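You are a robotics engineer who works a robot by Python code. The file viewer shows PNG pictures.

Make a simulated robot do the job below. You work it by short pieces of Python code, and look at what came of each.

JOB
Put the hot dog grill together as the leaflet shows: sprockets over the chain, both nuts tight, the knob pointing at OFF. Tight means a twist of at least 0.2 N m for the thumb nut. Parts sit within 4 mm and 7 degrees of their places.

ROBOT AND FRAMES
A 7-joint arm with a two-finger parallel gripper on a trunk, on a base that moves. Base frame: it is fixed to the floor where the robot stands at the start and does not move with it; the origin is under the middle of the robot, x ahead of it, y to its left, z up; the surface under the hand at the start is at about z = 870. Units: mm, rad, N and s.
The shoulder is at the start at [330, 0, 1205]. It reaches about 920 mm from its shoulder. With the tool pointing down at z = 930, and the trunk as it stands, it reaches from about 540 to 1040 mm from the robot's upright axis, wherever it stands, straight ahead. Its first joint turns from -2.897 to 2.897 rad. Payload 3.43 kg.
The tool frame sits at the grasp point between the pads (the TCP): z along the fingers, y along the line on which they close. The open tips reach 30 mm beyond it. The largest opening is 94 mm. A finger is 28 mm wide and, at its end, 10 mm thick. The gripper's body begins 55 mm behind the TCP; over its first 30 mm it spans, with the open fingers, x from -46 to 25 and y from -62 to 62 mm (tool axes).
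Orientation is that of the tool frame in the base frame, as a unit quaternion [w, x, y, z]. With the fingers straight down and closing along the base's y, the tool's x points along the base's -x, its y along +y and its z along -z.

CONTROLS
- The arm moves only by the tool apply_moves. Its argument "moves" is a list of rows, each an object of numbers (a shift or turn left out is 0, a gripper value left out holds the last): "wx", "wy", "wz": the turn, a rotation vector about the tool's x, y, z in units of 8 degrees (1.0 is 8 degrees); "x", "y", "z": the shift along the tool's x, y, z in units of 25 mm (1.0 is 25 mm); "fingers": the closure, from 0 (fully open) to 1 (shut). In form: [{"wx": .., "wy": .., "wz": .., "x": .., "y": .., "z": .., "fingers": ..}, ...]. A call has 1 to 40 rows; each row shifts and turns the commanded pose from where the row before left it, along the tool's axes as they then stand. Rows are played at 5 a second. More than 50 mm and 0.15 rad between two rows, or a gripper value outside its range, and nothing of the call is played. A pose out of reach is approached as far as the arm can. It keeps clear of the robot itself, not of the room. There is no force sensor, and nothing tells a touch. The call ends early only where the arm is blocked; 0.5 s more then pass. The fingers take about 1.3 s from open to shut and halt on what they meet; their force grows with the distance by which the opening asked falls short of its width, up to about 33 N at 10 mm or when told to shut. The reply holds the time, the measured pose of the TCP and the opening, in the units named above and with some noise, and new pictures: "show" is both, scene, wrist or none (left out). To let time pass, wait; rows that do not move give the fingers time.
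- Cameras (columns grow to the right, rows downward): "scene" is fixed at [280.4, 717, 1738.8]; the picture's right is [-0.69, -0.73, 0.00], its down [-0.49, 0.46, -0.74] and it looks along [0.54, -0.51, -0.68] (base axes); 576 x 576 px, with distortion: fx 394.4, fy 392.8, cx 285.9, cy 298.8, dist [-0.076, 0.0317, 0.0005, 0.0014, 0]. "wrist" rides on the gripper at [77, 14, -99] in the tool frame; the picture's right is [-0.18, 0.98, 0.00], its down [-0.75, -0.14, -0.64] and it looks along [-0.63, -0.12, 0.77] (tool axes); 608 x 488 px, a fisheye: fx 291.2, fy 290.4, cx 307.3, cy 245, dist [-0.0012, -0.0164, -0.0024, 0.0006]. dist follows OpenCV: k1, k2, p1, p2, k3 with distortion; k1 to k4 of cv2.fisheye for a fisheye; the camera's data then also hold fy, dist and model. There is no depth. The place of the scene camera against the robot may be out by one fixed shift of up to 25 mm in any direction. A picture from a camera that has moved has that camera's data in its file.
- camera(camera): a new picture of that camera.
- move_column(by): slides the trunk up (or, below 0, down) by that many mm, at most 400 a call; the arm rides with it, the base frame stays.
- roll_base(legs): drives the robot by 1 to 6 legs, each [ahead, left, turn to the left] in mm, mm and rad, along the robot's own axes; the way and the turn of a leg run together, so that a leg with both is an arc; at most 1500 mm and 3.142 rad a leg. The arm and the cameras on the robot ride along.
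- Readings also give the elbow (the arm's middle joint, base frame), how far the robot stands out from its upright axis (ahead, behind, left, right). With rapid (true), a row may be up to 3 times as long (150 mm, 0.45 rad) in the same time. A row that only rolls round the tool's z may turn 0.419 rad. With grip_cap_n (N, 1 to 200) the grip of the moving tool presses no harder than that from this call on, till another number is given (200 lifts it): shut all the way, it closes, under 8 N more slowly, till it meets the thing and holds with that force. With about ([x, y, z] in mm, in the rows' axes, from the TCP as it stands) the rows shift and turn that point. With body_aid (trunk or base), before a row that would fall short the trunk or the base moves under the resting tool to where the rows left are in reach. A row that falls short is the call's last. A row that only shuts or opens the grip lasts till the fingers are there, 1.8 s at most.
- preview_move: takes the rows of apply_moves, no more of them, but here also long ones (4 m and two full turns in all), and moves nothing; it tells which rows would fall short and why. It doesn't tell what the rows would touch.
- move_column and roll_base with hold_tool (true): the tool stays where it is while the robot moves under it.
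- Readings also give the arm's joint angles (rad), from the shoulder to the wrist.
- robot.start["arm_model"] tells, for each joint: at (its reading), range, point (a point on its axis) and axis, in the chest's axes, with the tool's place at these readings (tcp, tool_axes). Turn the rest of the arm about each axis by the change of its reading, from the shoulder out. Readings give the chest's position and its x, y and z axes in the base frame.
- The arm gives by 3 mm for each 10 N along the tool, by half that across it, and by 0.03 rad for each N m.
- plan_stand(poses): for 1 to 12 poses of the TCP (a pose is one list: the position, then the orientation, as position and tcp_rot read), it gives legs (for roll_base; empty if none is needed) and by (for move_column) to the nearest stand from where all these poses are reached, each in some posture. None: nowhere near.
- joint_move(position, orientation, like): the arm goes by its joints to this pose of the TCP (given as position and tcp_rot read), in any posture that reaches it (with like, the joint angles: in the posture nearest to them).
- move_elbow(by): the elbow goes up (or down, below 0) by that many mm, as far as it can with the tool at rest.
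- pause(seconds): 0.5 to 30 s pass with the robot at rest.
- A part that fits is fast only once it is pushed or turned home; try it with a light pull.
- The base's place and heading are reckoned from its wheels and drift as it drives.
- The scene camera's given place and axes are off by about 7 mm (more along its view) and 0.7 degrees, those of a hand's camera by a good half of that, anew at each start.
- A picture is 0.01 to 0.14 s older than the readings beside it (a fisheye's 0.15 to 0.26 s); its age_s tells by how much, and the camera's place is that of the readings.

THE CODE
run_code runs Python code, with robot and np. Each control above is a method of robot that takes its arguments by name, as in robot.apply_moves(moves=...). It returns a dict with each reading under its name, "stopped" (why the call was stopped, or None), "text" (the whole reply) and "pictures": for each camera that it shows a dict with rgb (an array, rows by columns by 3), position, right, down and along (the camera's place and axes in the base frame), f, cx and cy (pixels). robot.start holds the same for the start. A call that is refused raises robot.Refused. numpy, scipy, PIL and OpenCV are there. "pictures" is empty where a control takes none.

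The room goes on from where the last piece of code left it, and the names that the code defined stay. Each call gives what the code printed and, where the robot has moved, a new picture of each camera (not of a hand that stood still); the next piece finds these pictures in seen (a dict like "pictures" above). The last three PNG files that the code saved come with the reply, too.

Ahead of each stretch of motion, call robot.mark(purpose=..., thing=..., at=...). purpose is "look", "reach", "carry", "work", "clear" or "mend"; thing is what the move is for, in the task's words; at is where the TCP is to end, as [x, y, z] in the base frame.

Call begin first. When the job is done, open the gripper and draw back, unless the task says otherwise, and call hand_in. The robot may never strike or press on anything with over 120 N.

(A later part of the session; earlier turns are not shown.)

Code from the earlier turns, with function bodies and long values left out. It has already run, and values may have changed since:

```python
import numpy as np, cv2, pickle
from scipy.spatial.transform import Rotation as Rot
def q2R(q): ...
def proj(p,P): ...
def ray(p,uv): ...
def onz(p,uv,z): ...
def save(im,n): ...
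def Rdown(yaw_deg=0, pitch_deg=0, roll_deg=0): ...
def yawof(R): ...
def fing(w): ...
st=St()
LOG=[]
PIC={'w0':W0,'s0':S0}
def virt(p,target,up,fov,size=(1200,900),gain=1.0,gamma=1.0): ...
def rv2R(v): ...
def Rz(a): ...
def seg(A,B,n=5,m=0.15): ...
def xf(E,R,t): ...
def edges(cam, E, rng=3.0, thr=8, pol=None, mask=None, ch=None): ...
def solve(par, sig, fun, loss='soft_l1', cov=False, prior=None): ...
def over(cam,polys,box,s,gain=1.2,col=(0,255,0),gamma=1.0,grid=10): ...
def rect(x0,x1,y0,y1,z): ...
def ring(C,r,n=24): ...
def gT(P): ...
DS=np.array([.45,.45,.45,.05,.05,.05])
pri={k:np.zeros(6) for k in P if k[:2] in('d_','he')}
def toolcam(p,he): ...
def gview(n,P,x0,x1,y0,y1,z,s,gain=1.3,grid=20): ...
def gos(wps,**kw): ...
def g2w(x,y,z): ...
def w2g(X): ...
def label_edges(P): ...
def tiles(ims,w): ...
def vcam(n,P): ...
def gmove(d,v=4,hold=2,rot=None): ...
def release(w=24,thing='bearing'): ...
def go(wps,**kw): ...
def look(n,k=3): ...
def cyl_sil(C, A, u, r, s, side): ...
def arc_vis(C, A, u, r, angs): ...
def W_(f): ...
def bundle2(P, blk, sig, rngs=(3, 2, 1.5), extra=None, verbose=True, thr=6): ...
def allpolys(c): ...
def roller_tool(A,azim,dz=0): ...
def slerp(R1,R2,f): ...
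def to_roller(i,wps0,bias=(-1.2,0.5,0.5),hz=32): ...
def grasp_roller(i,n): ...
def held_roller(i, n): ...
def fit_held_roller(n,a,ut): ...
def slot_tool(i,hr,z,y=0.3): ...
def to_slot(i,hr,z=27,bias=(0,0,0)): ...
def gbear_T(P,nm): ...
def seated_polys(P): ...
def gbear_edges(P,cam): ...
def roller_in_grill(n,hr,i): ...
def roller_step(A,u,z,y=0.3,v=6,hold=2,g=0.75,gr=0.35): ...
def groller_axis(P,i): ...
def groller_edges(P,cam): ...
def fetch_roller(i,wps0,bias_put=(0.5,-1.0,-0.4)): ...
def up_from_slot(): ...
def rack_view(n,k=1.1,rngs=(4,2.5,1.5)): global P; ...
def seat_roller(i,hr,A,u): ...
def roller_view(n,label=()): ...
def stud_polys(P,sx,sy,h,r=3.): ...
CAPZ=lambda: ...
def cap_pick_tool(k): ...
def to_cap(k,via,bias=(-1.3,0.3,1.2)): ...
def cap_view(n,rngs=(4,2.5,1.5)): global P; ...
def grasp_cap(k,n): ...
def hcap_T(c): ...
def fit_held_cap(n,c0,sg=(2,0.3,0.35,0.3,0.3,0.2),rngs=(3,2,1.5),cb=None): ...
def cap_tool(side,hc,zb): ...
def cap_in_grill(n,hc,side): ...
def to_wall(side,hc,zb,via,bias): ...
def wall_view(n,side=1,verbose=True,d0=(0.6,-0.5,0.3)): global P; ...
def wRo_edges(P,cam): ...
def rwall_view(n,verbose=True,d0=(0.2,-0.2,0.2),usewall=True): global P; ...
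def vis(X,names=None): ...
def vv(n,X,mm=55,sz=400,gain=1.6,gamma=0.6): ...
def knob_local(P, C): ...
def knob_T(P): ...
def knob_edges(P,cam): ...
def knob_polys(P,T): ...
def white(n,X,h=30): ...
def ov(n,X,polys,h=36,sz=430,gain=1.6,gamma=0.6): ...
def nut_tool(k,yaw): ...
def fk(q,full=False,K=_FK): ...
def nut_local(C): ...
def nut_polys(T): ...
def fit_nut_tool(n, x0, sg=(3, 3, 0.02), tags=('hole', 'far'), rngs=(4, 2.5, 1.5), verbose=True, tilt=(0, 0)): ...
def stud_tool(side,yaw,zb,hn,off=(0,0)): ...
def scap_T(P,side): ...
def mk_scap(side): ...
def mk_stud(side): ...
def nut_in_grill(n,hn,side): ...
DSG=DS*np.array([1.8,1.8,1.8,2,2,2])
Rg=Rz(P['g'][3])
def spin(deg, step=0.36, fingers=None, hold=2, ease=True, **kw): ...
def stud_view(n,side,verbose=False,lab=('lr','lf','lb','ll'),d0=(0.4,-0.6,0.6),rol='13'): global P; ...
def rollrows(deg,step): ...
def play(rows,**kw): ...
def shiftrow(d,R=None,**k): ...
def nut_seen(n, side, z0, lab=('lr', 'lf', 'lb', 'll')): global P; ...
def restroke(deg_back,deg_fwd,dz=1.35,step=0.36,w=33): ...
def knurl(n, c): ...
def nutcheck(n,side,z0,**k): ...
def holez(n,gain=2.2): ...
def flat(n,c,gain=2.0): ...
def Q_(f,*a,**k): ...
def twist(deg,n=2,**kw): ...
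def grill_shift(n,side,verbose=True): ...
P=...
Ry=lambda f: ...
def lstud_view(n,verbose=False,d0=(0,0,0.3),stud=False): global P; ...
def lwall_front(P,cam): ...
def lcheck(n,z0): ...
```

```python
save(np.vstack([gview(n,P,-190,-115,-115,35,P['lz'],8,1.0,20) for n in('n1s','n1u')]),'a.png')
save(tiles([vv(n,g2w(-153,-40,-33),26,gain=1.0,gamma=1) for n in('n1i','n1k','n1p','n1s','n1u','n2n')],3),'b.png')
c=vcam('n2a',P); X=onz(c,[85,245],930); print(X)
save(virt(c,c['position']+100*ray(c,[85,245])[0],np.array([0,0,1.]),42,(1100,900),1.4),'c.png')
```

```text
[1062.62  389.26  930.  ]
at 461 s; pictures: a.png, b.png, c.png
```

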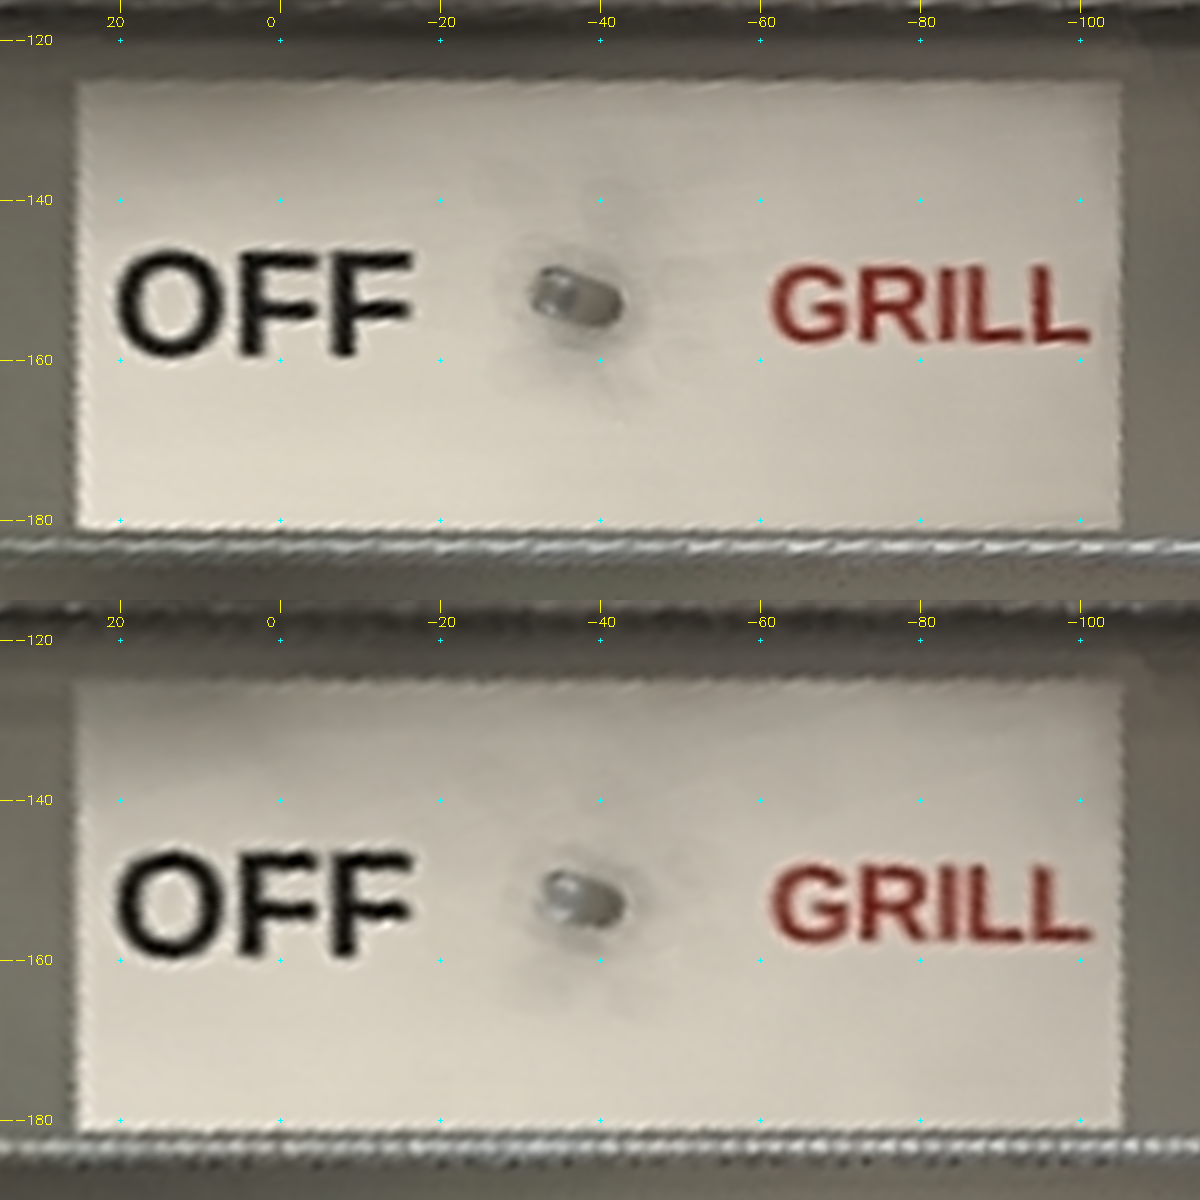

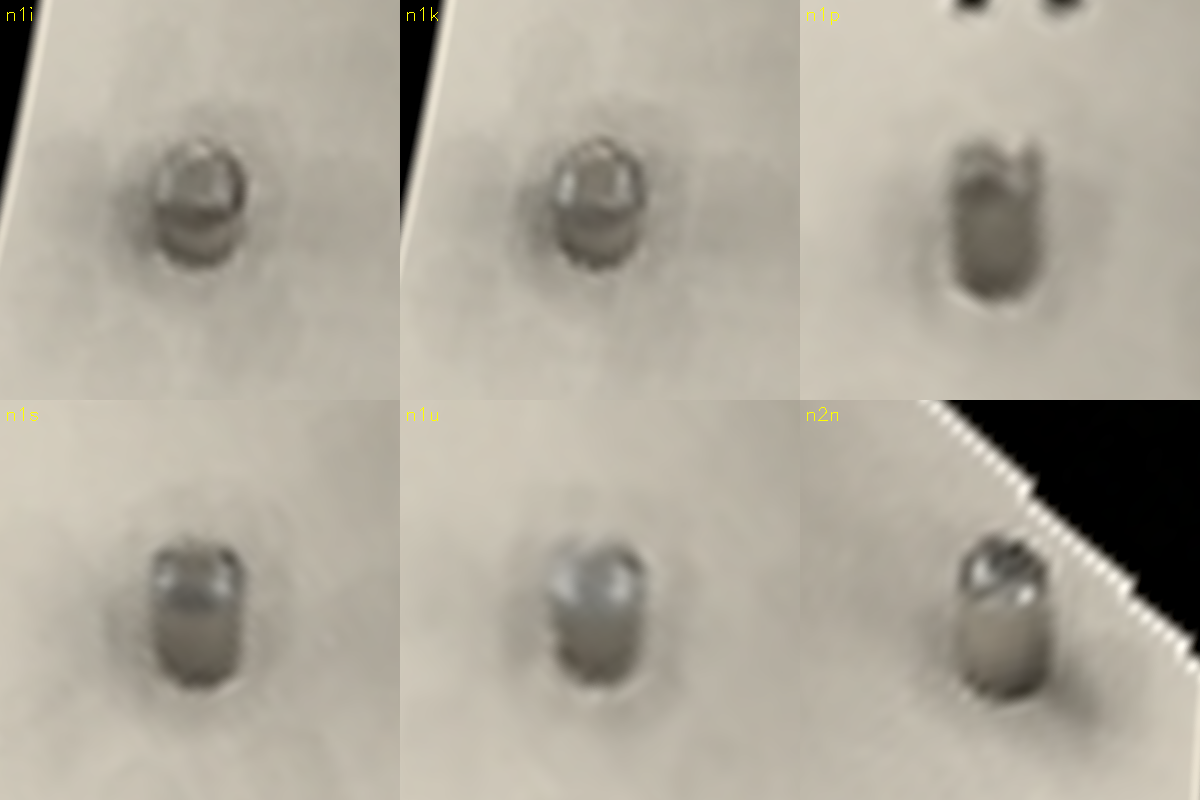

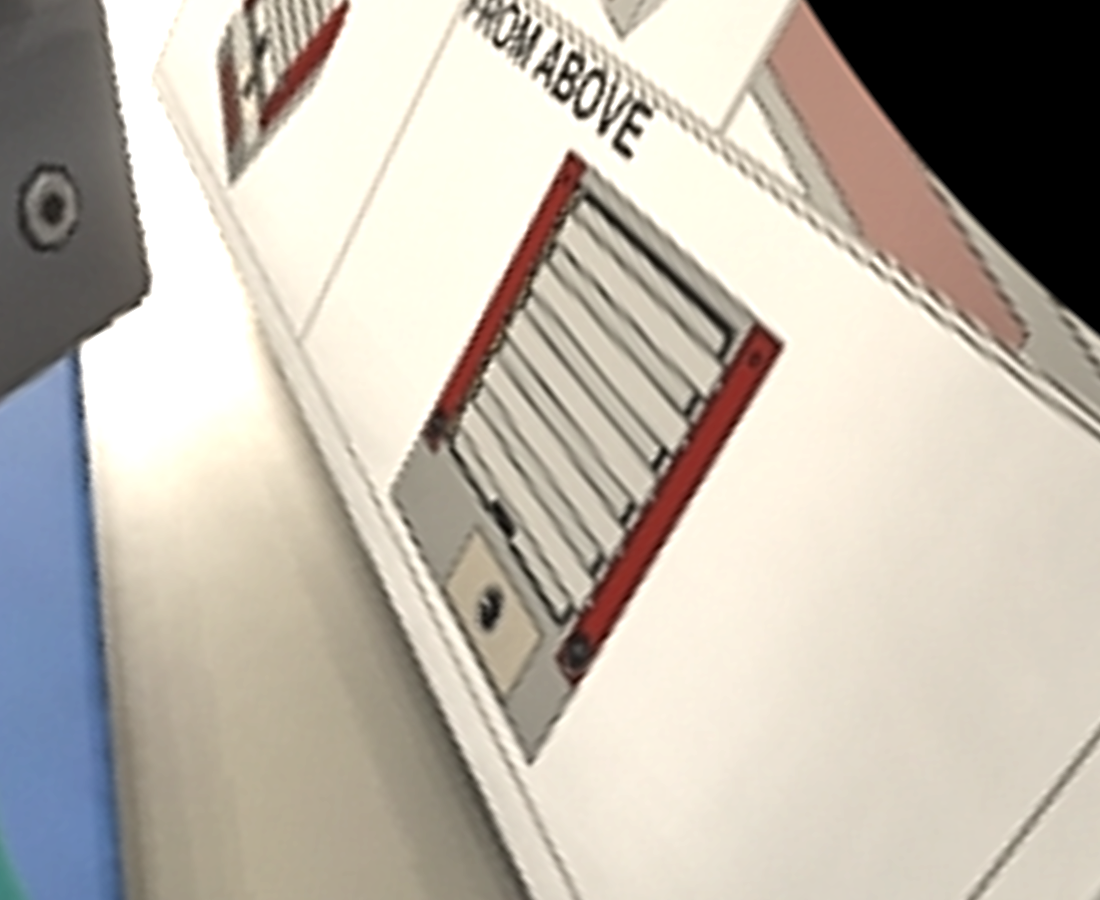

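```python
KZ=915.
ya=yawof(st.R)-360; yb=-235; Ry=lambda f:Rdown(ya+f*(yb-ya)); print(ya)
tgt=np.r_[P['kn'],KZ]; R=Rdown(yb); w=fing(46); t2=tgt-np.array([0.3,0.5,0.3]); p0=st.p.copy(); Ra=st.R.copy()
wps=[(p0+[0,0,18],Ra,None,16),(p0+[6,14,42],Ry(0.04),None,30),(np.array([832,-290,1080.]),Ry(0.2),w),(np.array([895,-90,1040.]),Ry(0.5),w),(np.array([935,200,1002.]),Ry(0.85),w),(np.array([946,480,980.]),R,w),(t2+[-1,-24,56],R,w),(t2+[0,0,37],R,w,22),(t2+[0,0,27],R,w,12)]
r=go(wps+[(t2,R,w)],preview=True)
if 'every row is in reach' in r['text']:
    release(36,'thumb nut')
    robot.mark(purpose='reach',thing='knob',at=tgt.round().tolist())
    gos(wps,hold=2)
    look('k1a'); c=vcam('k1a',P)
    save(ov('k1a',np.r_[P['kn'],892],knob_polys(P,knob_T(P)),70,900),'a.png')
```

```text
-305.1623931623931
31 rows: every row is in reach
t 461.8 pos [776.0, -410.6, 1040.7] grip 35.4 q7 1.751 elb [495.0, -309.4, 1383.7] 
t 468.3 pos [949.8, 594.9, 937.2] grip 46.0 q7 2.203 elb [871.5, 283.2, 1225.8] 
k1a tool [952.96 590.38 938.1 ] off [ 3.42 -1.64 -3.6 ] rot off [-0.24  0.07 -0.25]
at 468 s; pictures: scene, wrist, a.png
```

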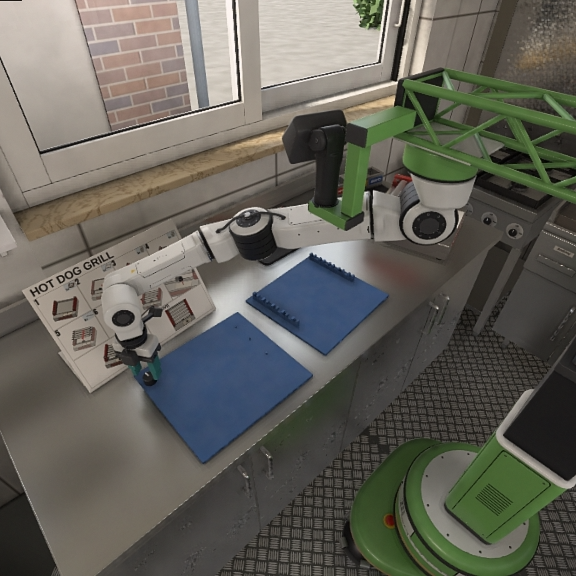

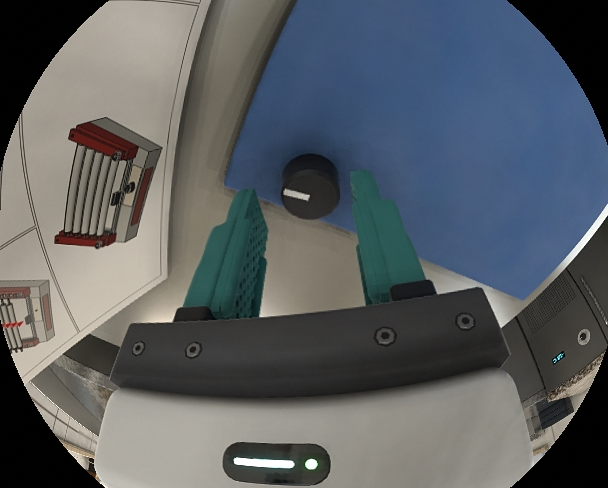

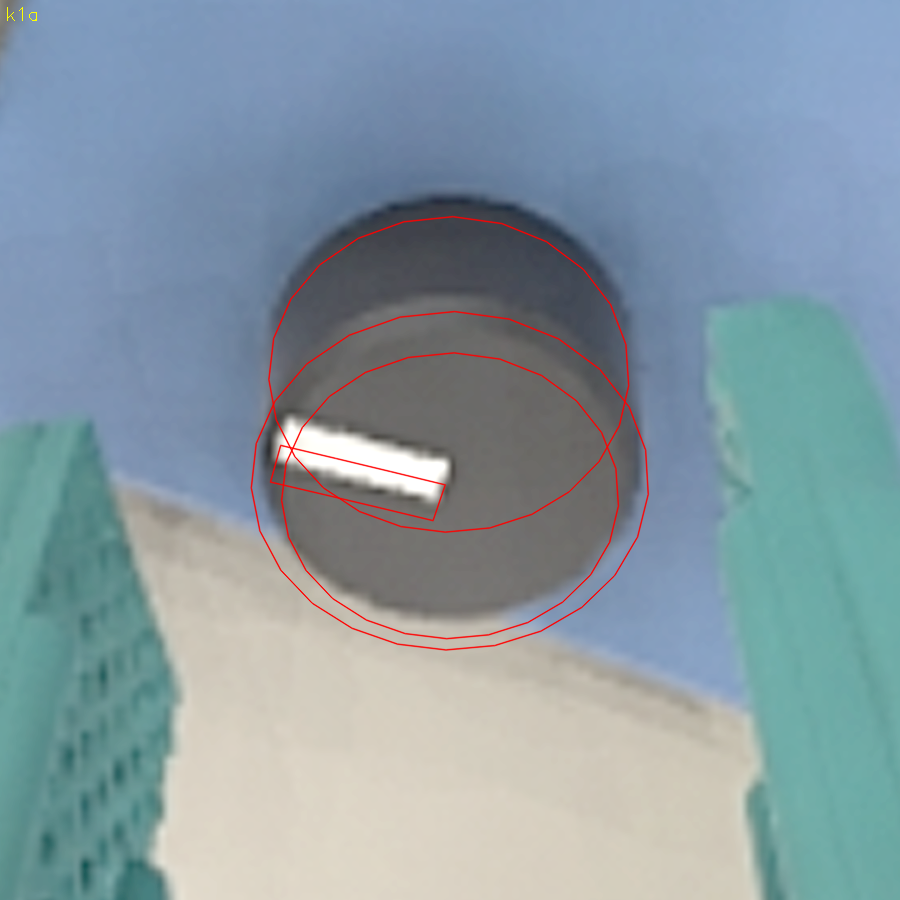

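```python
P['ku']=16.0; P['kc']=2.0
def knob_local(P,C):
    E=[];tag=[]
    def add(e,n): E.append(e); tag.extend([n]*len(e))
    H=P['kz']-P['kb']; u=np.array([0,0,1.])
    for s in(1,-1):
        for z in np.linspace(-H+3,-5,5):
            r_=P['kr']+(P['ku']-P['kr'])*(z+H)/(H-P['kc']); add(cyl_sil(C,np.zeros(3),u,r_,[z],s),'side')
    add(arc_vis(C,np.array([0,0,-H]),u,P['kr'],np.linspace(-65,65,11)),'bot')
    add(arc_vis(C,np.array([0,0,0.]),u,P['kt'],np.linspace(-60,60,9)),'rim')
    add(arc_vis(C,np.array([0,0,-P['kc']]),u,P['ku'],180+np.linspace(-60,60,11)),'far')
    r=rect(P['p0'],P['p1'],-P['pw'],P['pw'],P['pz'])
    for j in range(4): add(seg(r[j],r[j+1],8 if j%2==0 else 2,0.15 if j%2==0 else 0.35),'ptr')
    return np.vstack(E),np.array(tag)
def knob_polys(P,T):
    H=P['kz']-P['kb']; return [xf(l,*T) for l in (ring([0,0,0],P['kt']),ring([0,0,-P['kc']],P['ku']),ring([0,0,-H],P['kr']),rect(P['p0'],P['p1'],-P['pw'],P['pw'],P['pz']))]
pri['d_k1a']=np.zeros(6); P['d_k1a']=np.array([-1.2,1.5,0,0,0,0.]); P['kb']=880.1; P['kr']=17.
KV=('b1b','b1a','b8b','b8a','b2b','b2a','k1a')
P,sd=bundle2(P,[(knob_edges,n,['side','bot','ptr']+(['far'] if n in('b1b','b1a','k1a') else []),0.4,None) for n in KV],{'kn':3,'kz':2,'kr':1,'ku':1,'kc':0.5,'kp':10,'kb':0.3,'pw':1,'p0':2,'p1':2,'pz':0.5,'d_k1a':np.array([3,3,0.5,0.05,0.05,0.2]),**{'d_'+n:DS for n in KV[:-1] if False}},(3,2,1.5))
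print({k:np.round(P[k],2).tolist() for k in('kn','kz','kr','ku','kc','kt','kp','kb','pw','p0','p1','pz','d_k1a')})
Pt,Rt=vcam('k1a',P)['tool']; print('knob in tool',Rt.T@(np.r_[P['kn'],P['kz']]-Pt))
save(tiles([ov(n,np.r_[P['kn'],892],knob_polys(P,knob_T(P)),h) for n,h in(('b1b',48),('k1a',43),('b8b',43),('b8a',36),('b2b',36),('b2a',36))],3),'b.png')
```

```text
knob_edges b1b 50 med 0.17 {'far': 0.8}
knob_edges b1a 48 med 0.29 {}
knob_edges b8b 41 med 0.25 {}
knob_edges b8a 41 med 0.20 {}
knob_edges b2b 19 med 0.09 {}
knob_edges b2a 38 med 0.16 {}
knob_edges k1a 51 med 0.16 {}
{'kn': [949.76, 592.54], 'kz': 900.74, 'kr': 16.97, 'ku': 15.61, 'kc': 2.12, 'kt': 13.96, 'kp': 7.8, 'kb': 879.71, 'pw': 1.81, 'p0': 1.02, 'p1': 14.84, 'pz': 0.34, 'd_k1a': [-0.6, 1.83, 0.35, -0.01, 0.0, 0.11]}
knob in tool [-1.86  1.82 37.71]
at 468 s; pictures: b.png
```

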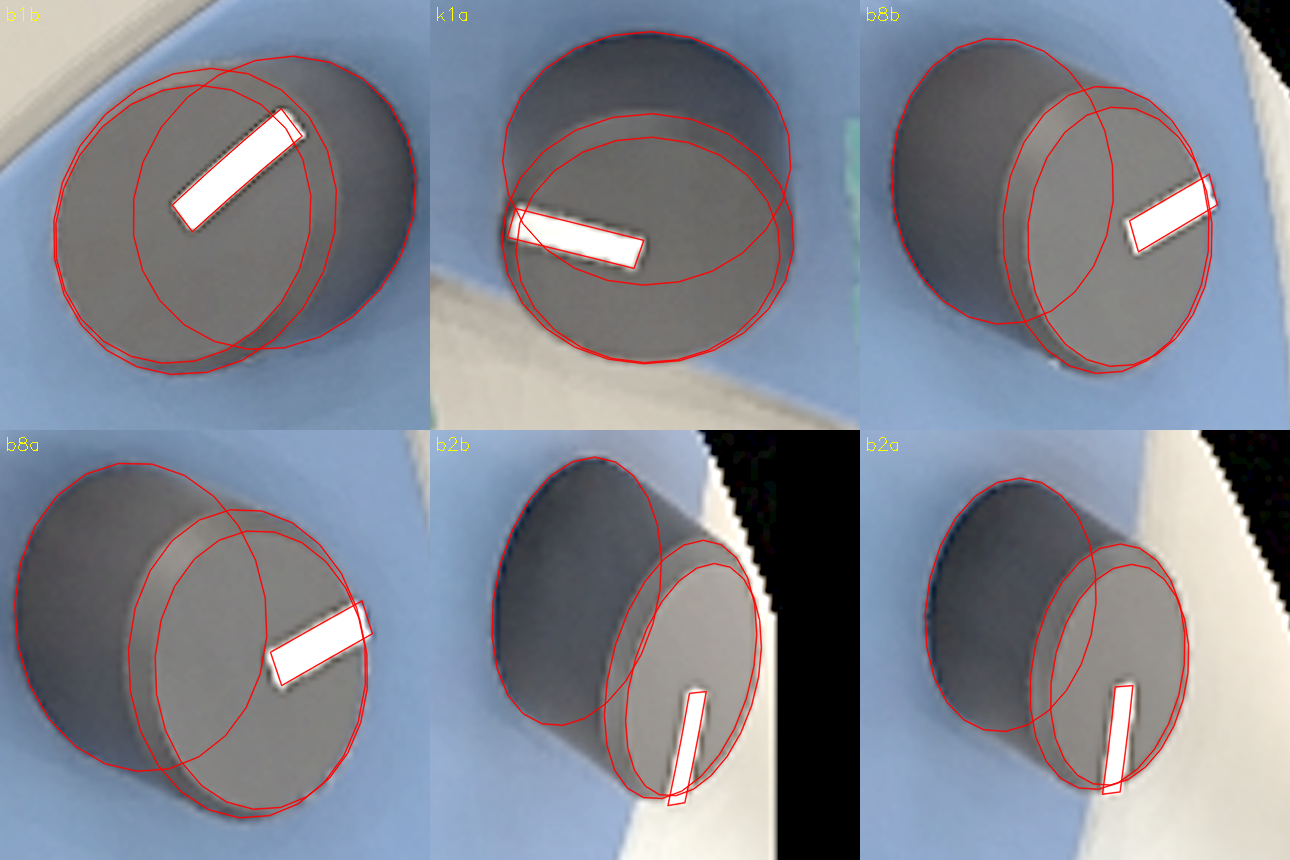

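```python
def hknob_T(c): return rv2R([c[4],c[5],0])@np.diag([1.,-1,-1])@Rz(c[3]),np.array(c[:3],float)
def fit_held_knob(n,c0,sg=(2,2,0.3,5,0.05,0.05),rngs=(4,2.5,1.5),tags=('bot','ptr','far','rim')):
    cam=toolcam(PIC[n],P['he']); X={'c':np.array(c0,float)}
    for rg in rngs:
        T=hknob_T(X['c']); E0,tag=knob_local(P,(cam['position']-T[1])@T[0]); m,nn,ok=edges(cam,xf(E0,*T),rg,3,mask=PIC[n]['mask']); ok&=np.isin(tag,tags); sig=np.where(tag[ok]=='rim',0.8,0.4)
        fun=lambda X:((proj(cam,xf(E0[ok,:3],*hknob_T(X['c'])))-m[ok])*nn[ok]).sum(1)/sig
        X,s_=solve(X,{'c':np.array(sg,float)},fun,'cauchy',True,{'c':np.array(c0,float)})
    r=fun(X)*sig; print('held knob',X['c'].round(2),s_['c'].round(2),{str(t):(int((tag[ok]==t).sum()),round(float(np.median(r[tag[ok]==t])),2)) for t in np.unique(tag[ok])}); return X['c']
q=Rt.T@(np.r_[P['kn'],P['kz']]-Pt); d=Rt@np.array([q[0],q[1],0]); d[2]=914.6-Pt[2]; print(d); p0=st.p.copy()
gos([(p0+[d[0],d[1],d[2]*0.35],st.R,None,8),(p0+d,st.R,None,6)],v=9,ease=False)
go([(st.p,st.R,1.0)],hold=1)
look('k1b'); zr=PIC['k1b']['tp'][0][2]+0.2-P['kz']; a0=P['kp']-(180+yawof(Rt)); a0=(a0+180)%360-180; print('z by readings',zr,a0)
hk=fit_held_knob('k1b',[0,0,zr,a0,0,0]); _=fit_held_knob('k1b',hk,(2,2,2,5,2,2))
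save(ov(toolcam(PIC['k1b'],P['he']),hk[:3]+[0,0,6],knob_polys(P,hknob_T(hk)),60,900),'a.png')
```

```text
[ -2.56   0.49 -23.85]
t 469.6 pos [947.9, 594.4, 914.3] grip 46.0 q7 2.182 elb [867.1, 287.3, 1214.6] 
t 470.9 pos [946.4, 592.7, 914.1] grip 32.4 q7 2.183 elb [865.0, 288.7, 1213.0] 
k1b tool [950.57 589.27 915.21] off [ 3.58 -3.25 -2.64] rot off [-0.28  0.09 -0.31]
z by readings 14.671464175681763 62.94063931875161
held knob [-0.82  0.05 14.59 62.89  0.01 -0.  ] [0.15 0.09 0.22 0.59 0.05 0.05] {'bot': (9, 0.0), 'far': (10, -0.1), 'ptr': (19, -0.12), 'rim': (3, -0.31)}
held knob [-0.73  0.16 14.51 62.89  0.87 -0.23] [0.23 0.11 0.31 0.9  0.53 0.49] {'bot': (9, 0.01), 'far': (10, 0.0), 'ptr': (19, -0.02), 'rim': (4, 0.06)}
at 471 s; pictures: scene, wrist, a.png
```

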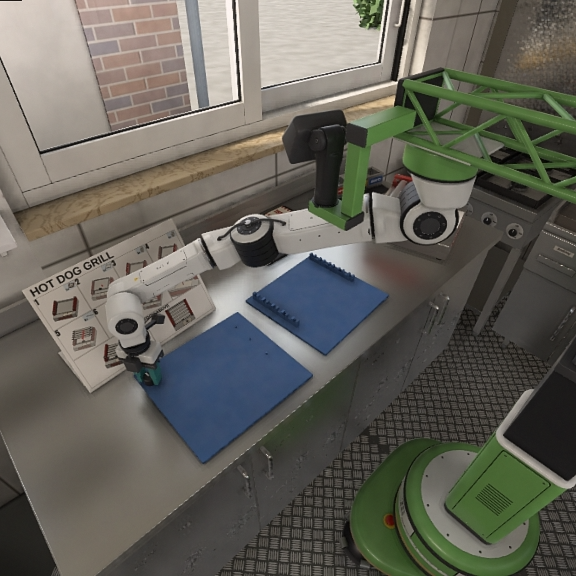

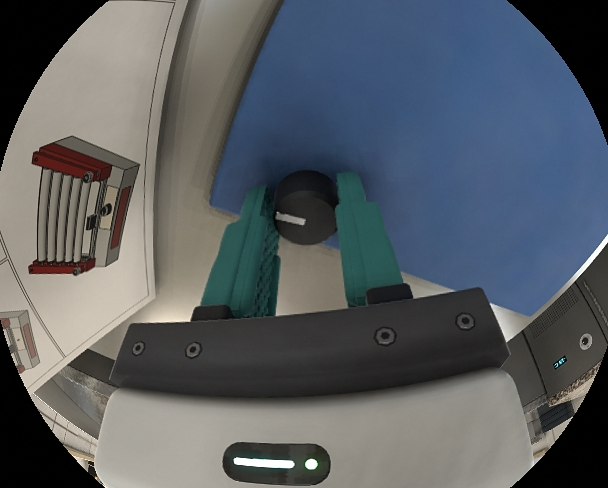

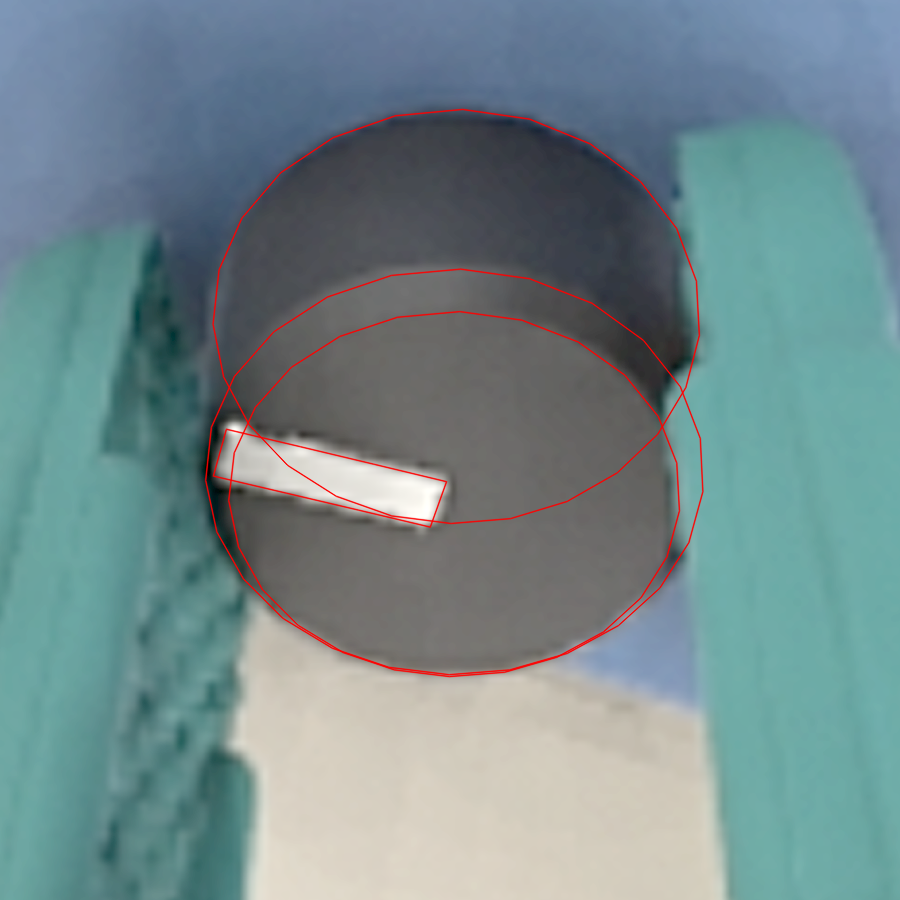

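```python
P['sf']=np.array([-153.1,-40.]); P['sfr']=3.; P['sfh']=-28.
def shaft_edges(P,cam):
    R,t=gT(P); A=R@np.r_[P['sf'],0]+t; u=np.array([0,0,1.]); C=cam['position']
    E=[cyl_sil(C,A,u,P['sfr'],np.linspace(-38.5,-31,5),s) for s in(1,-1)]+[arc_vis(C,A+u*P['lz'],u,P['sfr'],np.linspace(-60,60,7)),arc_vis(C,A+u*P['sfh'],u,1.8,180+np.linspace(-30,30,3))]
    return np.vstack(E),np.array(['sil']*10+['foot']*7+['top']*3)
SV=['n1s','n1i','n1k','r1e','r2e','c2h','b4home','n1p']
Q,sd=bundle2(P,[(shaft_edges,n,['sil','foot']+(['top'] if n[0] in 'rc' else []),0.4,None) for n in SV]+[(W_(label_edges),n,['lr','lf','ll'],0.4,None) for n in SV],{'sf':1,'sfr':0.5,'sfh':2,**{'d_'+n:DS*1.5 for n in SV}},(2,1.5),verbose=False)
for k in('sf','sfr','sfh'): P[k]=Q[k]
print(P['sf'],sd['sf'],P['sfr'],P['sfh'])
KH=P['kz']-P['kb']
def knob_tool(hk,zb):
    Rh,th=hknob_T(hk); Rt=Rz(P['g'][3]+90)@Rh.T; return g2w(*P['sf'],zb+KH)-Rt@th,Rt
def knob_in_grill(n,hk):
    Pt,Rt=vcam(n,P)['tool']; Rh,th=hknob_T(hk); F=w2g(Pt+Rt@(th+Rh@[0,0,-KH]))-np.r_[P['sf'],0]; x=Rt@Rh[:,0]; a=np.degrees(np.arctan2(x[1],x[0]))-P['g'][3]-90
    print('knob bottom centre off the shaft',F.round(2),'pointer off OFF',round(a,2),'tilt',(Rt@Rh[:,2])[:2].round(4)); return F,a
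hk[4:]=0
tgt,R=knob_tool(hk,-19.5); p0=st.p.copy(); Ra=st.R.copy(); t2=tgt-np.array([0.3,-1.0,0.5]); ya=yawof(Ra)-360; yb=yawof(R); Ry=lambda f:Rdown(ya+f*(yb-ya)); print(ya,yb,tgt)
wps=[(p0+[0,0,14],Ra,None,14),(p0+[-2,-22,48],Ra,None,30),(np.array([944,470,985.]),Ry(0.08),None),(np.array([932,200,1004.]),Ry(0.3),None),(np.array([895,-90,1048.]),Ry(0.6),None),(np.array([825,-330,1086.]),Ry(0.85),None),(np.array([792,-500,1080.]),R,None),(t2+[-2,22,48],R,None),(t2+[0,0,18],R,None,25),(t2,R,None,10)]
r=go(wps+[(t2-[0,0,26],R,None)],preview=True)
if 'every row is in reach' in r['text']:
    robot.mark(purpose='carry',thing='knob',at=knob_tool(hk,-39)[0].round().tolist())
    gos(wps,hold=2)
    look('k1c'); hk2=fit_held_knob('k1c',hk); _=fit_held_knob('k1c',hk,(2,2,2,5,2,2))
    c=vcam('k1c',P); Pt,Rt=c['tool']; Rh,th=hknob_T(hk2)
    pol=[xf(rect(P['lx0'],P['lx1'],P['ly0'],P['ly1'],P['lz']),*gT(P))]+knob_polys(P,(Rt@Rh,Rt@th+Pt))
    save(over(c,pol,(150,470,60,320),4,1.1),'a.png')
```

```text
[-153.29  -39.93] [0.07 0.08] 2.9659252821291666 -29.30088825508941
-234.99999999999994 -135.81272867667312 [ 787.43 -601.81 1000.94]
36 rows: every row is in reach
t 478.6 pos [787.2, -599.7, 1002.0] grip 32.4 q7 -1.81 elb [602.9, -334.9, 1277.3] 
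k1c tool [ 785.88 -602.94 1002.91] off [-1.25 -2.13  2.47] rot off [-0.18 -0.05 -0.33]
held knob [-0.71  0.05 14.43 61.73  0.01 -0.01] [0.14 0.08 0.21 0.62 0.05 0.05] {'bot': (10, -0.03), 'far': (10, -0.18), 'ptr': (20, -0.09), 'rim': (6, -0.33)}
held knob [-0.52  0.27 14.28 62.31  0.94 -0.47] [0.21 0.12 0.29 0.81 0.51 0.42] {'bot': (10, -0.02), 'far': (10, -0.03), 'ptr': (20, -0.1), 'rim': (7, -0.13)}
at 479 s; pictures: scene, wrist, a.png
```

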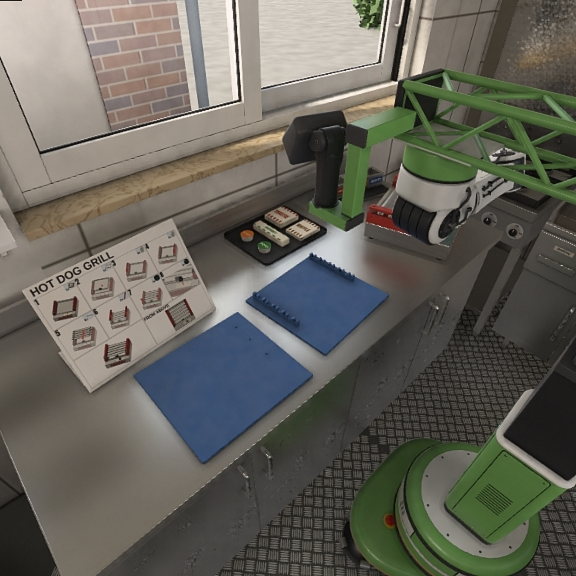

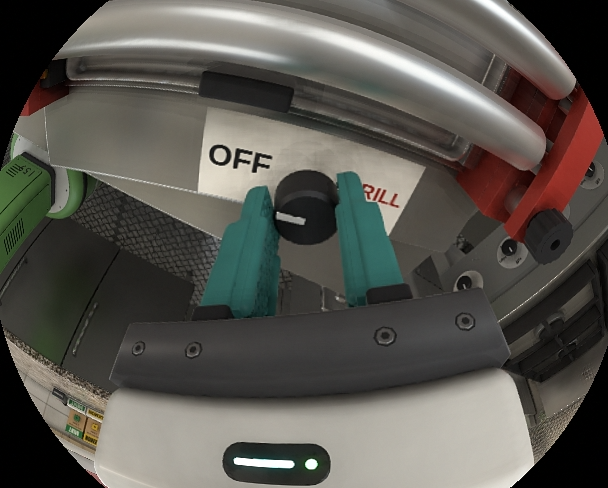

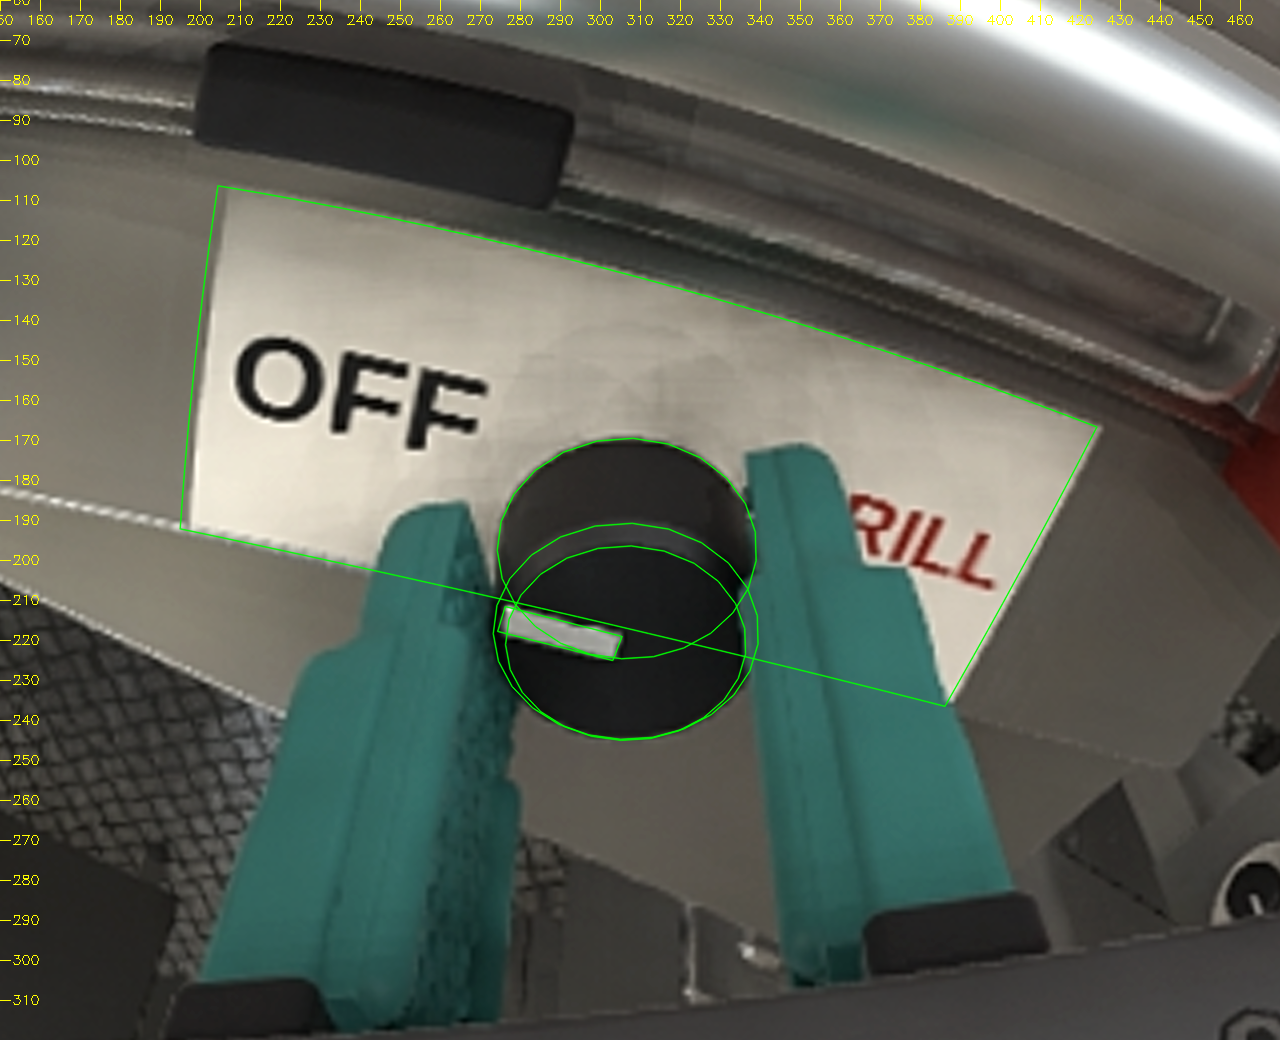

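```python
def label_vis(P,cam):
    r=rect(P['lx0'],P['lx1'],P['ly0'],P['ly1'],P['lz']); E=[];tag=[]
    for j,n in enumerate(('lr','lb','ll')): e=seg(r[j],r[j+1],14,0.06); E.append(e); tag+=[n]*14
    e=seg([P['lx0'],22,P['lz']],[P['lx0'],-2,P['lz']],6,0); E.append(e); tag+=['lf']*6
    return xf(np.vstack(E),*gT(P)),np.array(tag)
def knob_view(n,verbose=False,d0=(0,0.5,0.3)):
    global P
    pri['d_'+n]=np.r_[d0,0,0,0.]; P['d_'+n]=pri['d_'+n].copy()
    blk=[(label_vis,n,['lr','lb','ll','lf'],0.4,None),(groller_edges,n,['1body'],1.5,None)]
    P,sd=bundle2(P,blk,{'d_'+n:DSG},(3,2,1.5),verbose=verbose); print('d',P['d_'+n].round(2),sd['d_'+n][:3].round(2),'total off',(PIC[n]['off']+P['d_'+n][:3]).round(2))
hk=np.array([-0.75,0.05,14.5,62.3,0,0])
knob_view('k1c',True); F,a=knob_in_grill('k1c',hk)
p0=st.p.copy(); d=Rg@np.array([-F[0]*0.85,-F[1]*0.85,-27.3-F[2]]); Rn=Rz(-a*0.9)@st.R
gos([(p0+d*[1,1,0.5],Rn,None),(p0+d,Rn,None)],v=3.5,ease=False,hold=2)
look('k1d'); knob_view('k1d',d0=P['d_k1c'][:3]); F,a=knob_in_grill('k1d',hk)
```

```text
label_vis k1c 48 med 0.09 {'lf': 1.0}
groller_edges k1c 21 med 0.38 {}
d [-0.41  1.24  0.68 -0.01  0.05  0.06] [0.1  0.14 0.12] total off [-1.65 -0.89  3.15]
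knob bottom centre off the shaft [ -1.8    0.6  -16.75] pointer off OFF -0.86 tilt [-0.  0.]
t 479.9 pos [789.9, -599.9, 992.0] grip 32.4 q7 -1.833 elb [603.4, -335.2, 1272.1] 
k1d tool [ 787.85 -603.33  991.63] off [-0.88 -2.48  1.74] rot off [-0.15 -0.01 -0.29]
d [-0.48  1.41  0.8  -0.07  0.01  0.01] [0.09 0.12 0.11] total off [-1.36 -1.06  2.54]
knob bottom centre off the shaft [ -0.04  -0.18 -27.91] pointer off OFF -0.09 tilt [-0.  0.]
at 480 s; pictures: scene, wrist
```

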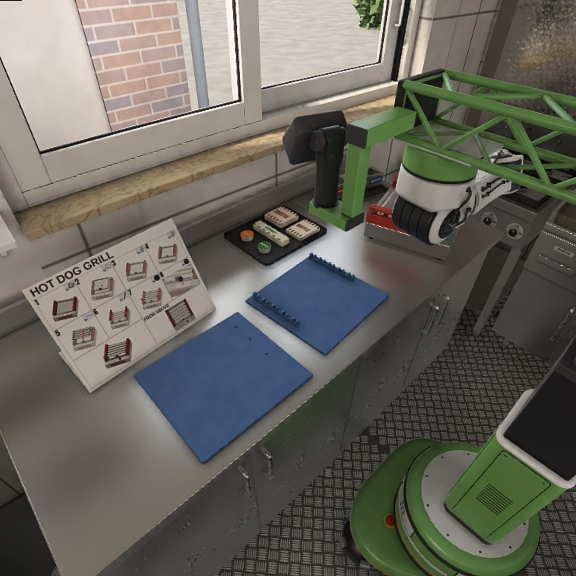

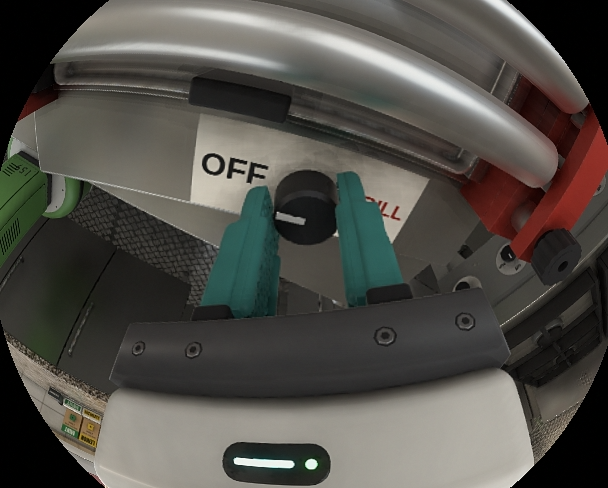

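```python
gmove([0,0.1,-6],v=2.5,hold=2)
look('k1e'); knob_view('k1e',d0=P['d_k1d'][:3]); h_=fit_held_knob('k1e',hk,(2,2,1,5,0.5,0.5)); F,a=knob_in_grill('k1e',hk)
```

```text
t 481.0 pos [789.8, -599.4, 986.1] grip 32.4 q7 -1.838 elb [608.8, -334.3, 1266.2] 
k1e tool [ 787.81 -603.08  985.91] off [-0.9  -2.33  2.02] rot off [-0.13  0.02 -0.31]
d [-0.24  1.13 -0.09 -0.07  0.    0.01] [0.08 0.11 0.1 ] total off [-1.13 -1.2   1.93]
held knob [-0.57  0.14 14.31 61.99  0.41 -0.29] [0.2  0.1  0.29 0.74 0.36 0.32] {'bot': (10, 0.01), 'far': (10, -0.08), 'ptr': (20, -0.1), 'rim': (6, -0.19)}
knob bottom centre off the shaft [  0.13  -0.27 -34.53] pointer off OFF -0.12 tilt [0. 0.]
at 481 s; pictures: scene, wrist
```

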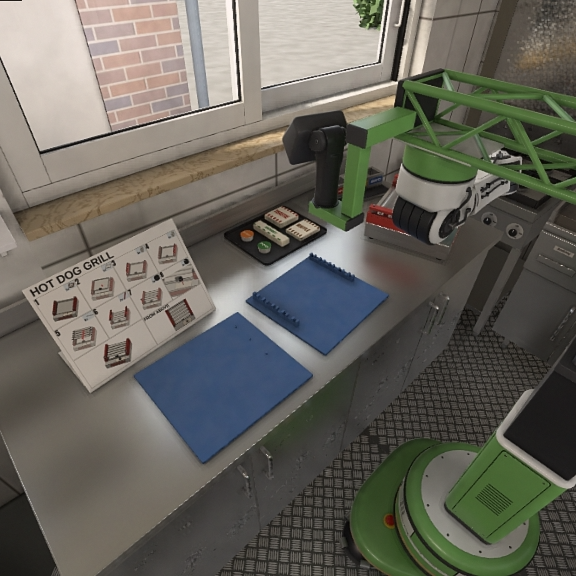

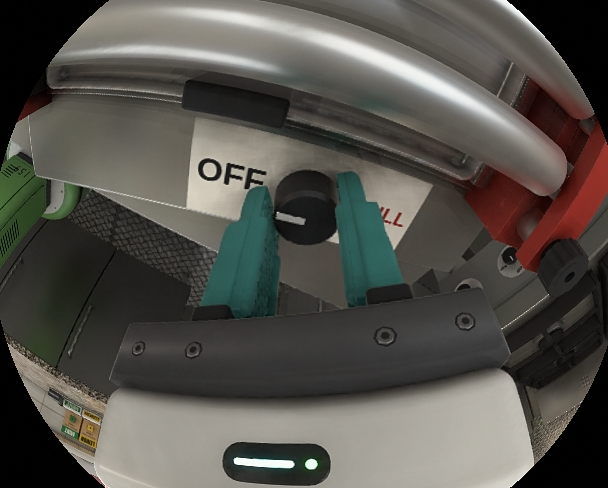

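```python
robot.mark(purpose='work',thing='knob',at=knob_tool(hk,-39.6)[0].round().tolist())
gmove([0,0.1,-8.5],v=2.2,hold=2)
look('k1f'); knob_view('k1f',d0=P['d_k1e'][:3]); h_=fit_held_knob('k1f',hk,(2,2,1,5,0.5,0.5)); F,a=knob_in_grill('k1f',hk)
```

```text
t 482.3 pos [790.2, -599.2, 980.6] grip 32.4 q7 -1.841 elb [606.1, -333.7, 1263.9] 
k1f tool [ 788.48 -602.73  980.92] off [-0.2  -2.08  5.53] rot off [-0.1  -0.15 -0.32]
d [-0.71  1.08  0.72 -0.07  0.01 -0.  ] [0.08 0.11 0.1 ] total off [-0.91 -1.    6.26]
held knob [-0.54  0.14 14.21 62.29  0.24 -0.18] [0.2  0.1  0.28 0.74 0.36 0.32] {'bot': (9, -0.02), 'far': (10, -0.01), 'ptr': (20, -0.04), 'rim': (6, -0.14)}
knob bottom centre off the shaft [  0.5   -0.05 -38.7 ] pointer off OFF -0.14 tilt [-0.  0.]
at 482 s; pictures: scene, wrist
```

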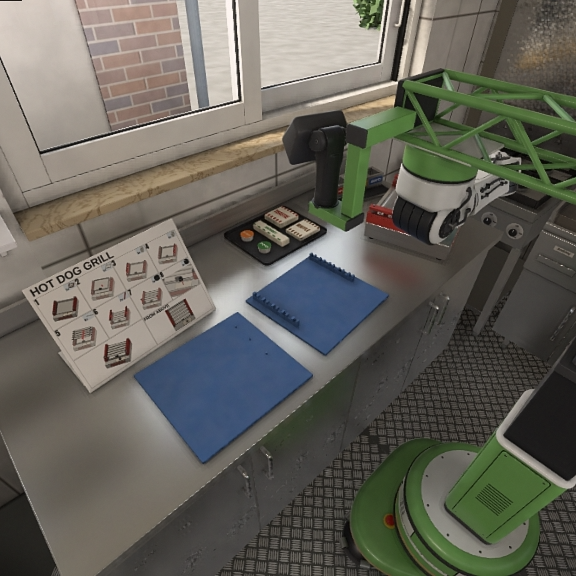

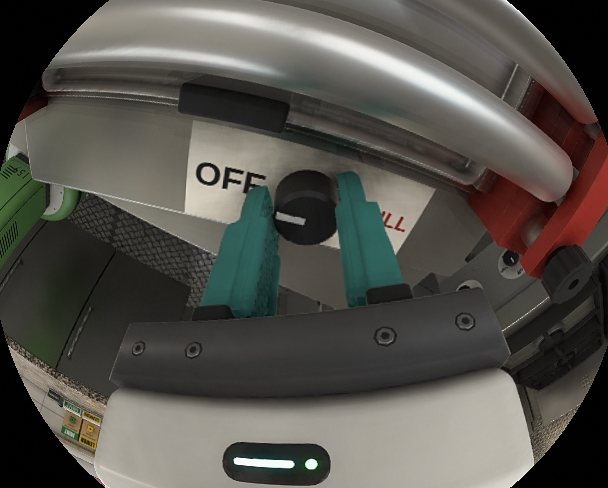

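```python
gmove([0,0,-3.8],v=2,hold=2)
look('k1g'); knob_view('k1g',d0=P['d_k1f'][:3]); h_=fit_held_knob('k1g',hk,(2,2,1,5,0.5,0.5)); F,a=knob_in_grill('k1g',h_)
```

```text
t 483.2 pos [790.1, -599.2, 980.6] grip 32.4 q7 -1.843 elb [606.1, -333.7, 1263.9] 
k1g tool [ 788.1  -602.42  980.76] off [-0.58 -1.76  9.17] rot off [-0.08 -0.24 -0.33]
d [-0.4   0.75  0.9  -0.08  0.02 -0.02] [0.08 0.11 0.1 ] total off [-0.98 -1.02 10.07]
held knob [-0.58  0.14 14.27 62.36  0.34 -0.21] [0.19 0.1  0.28 0.73 0.36 0.32] {'bot': (10, -0.01), 'far': (10, -0.04), 'ptr': (20, -0.01), 'rim': (6, -0.2)}
knob bottom centre off the shaft [  0.54   0.02 -38.46] pointer off OFF -0.1 tilt [0. 0.]
at 483 s; pictures: scene, wrist
```

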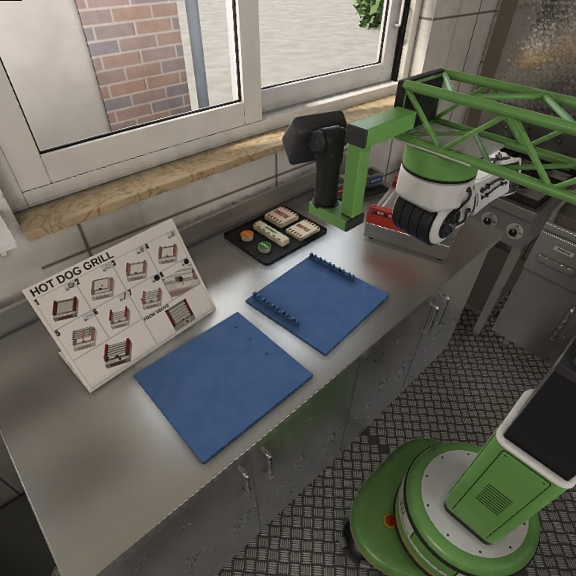

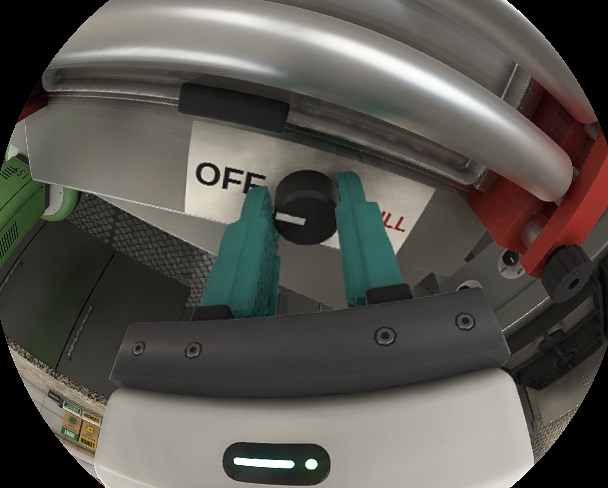

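```python
gmove([0,0,7.9+2.0],v=3.3,hold=2)
look('k1h'); knob_view('k1h',d0=P['d_k1g'][:3]); h_=fit_held_knob('k1h',hk,(2,2,1,5,0.5,0.5)); F,a=knob_in_grill('k1h',h_)
```

```text
t 484.3 pos [790.1, -599.1, 980.6] grip 32.4 q7 -1.836 elb [608.5, -336.4, 1266.8] 
k1h tool [ 787.78 -602.09  981.19] off [-0.9  -1.44 -0.3 ] rot off [-0.26 -0.14 -0.32]
d [-0.07  0.56  0.46 -0.07  0.   -0.  ] [0.08 0.11 0.1 ] total off [-0.97 -0.88  0.16]
held knob [-0.56  0.19 14.23 62.31  0.33 -0.17] [0.2  0.1  0.29 0.75 0.37 0.32] {'bot': (9, -0.02), 'far': (10, -0.03), 'ptr': (20, -0.06), 'rim': (6, -0.16)}
knob bottom centre off the shaft [  0.57   0.04 -38.42] pointer off OFF -0.13 tilt [0. 0.]
at 484 s; pictures: scene, wrist
```

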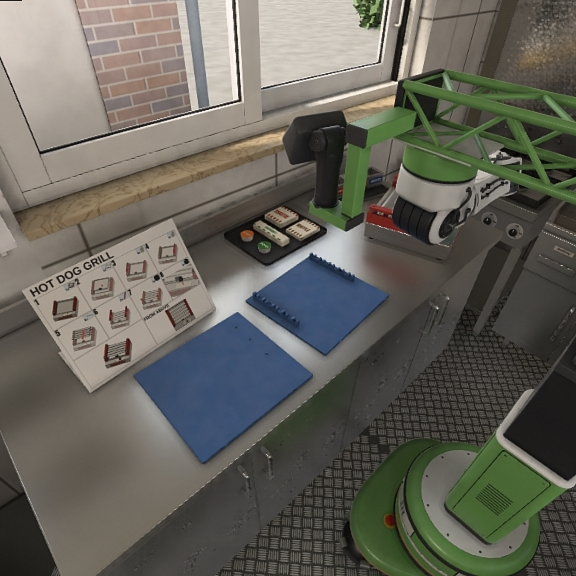

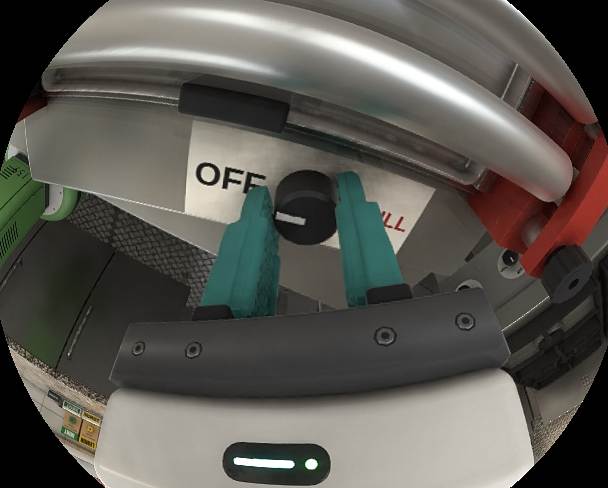

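```python
gmove([0,0,1.2],v=2,hold=2)
look('k1i'); knob_view('k1i',d0=P['d_k1h'][:3]); h_=fit_held_knob('k1i',hk,(2,2,1,5,0.5,0.5)); F,a=knob_in_grill('k1i',h_)
```

```text
t 485.0 pos [790.1, -599.1, 980.6] grip 32.4 q7 -1.834 elb [607.6, -332.9, 1265.5] 
k1i tool [ 787.42 -602.28  981.2 ] off [-1.26 -1.62 -1.49] rot off [-0.3  -0.15 -0.4 ]
d [ 0.27  0.76  0.45 -0.05 -0.    0.04] [0.08 0.11 0.1 ] total off [-0.98 -0.86 -1.04]
held knob [-0.57  0.18 14.24 62.34  0.32 -0.15] [0.2  0.1  0.29 0.74 0.37 0.32] {'bot': (9, -0.0), 'far': (10, -0.04), 'ptr': (20, -0.08), 'rim': (6, -0.19)}
knob bottom centre off the shaft [  0.56   0.05 -38.44] pointer off OFF -0.14 tilt [0. 0.]
at 485 s; pictures: scene, wrist
```

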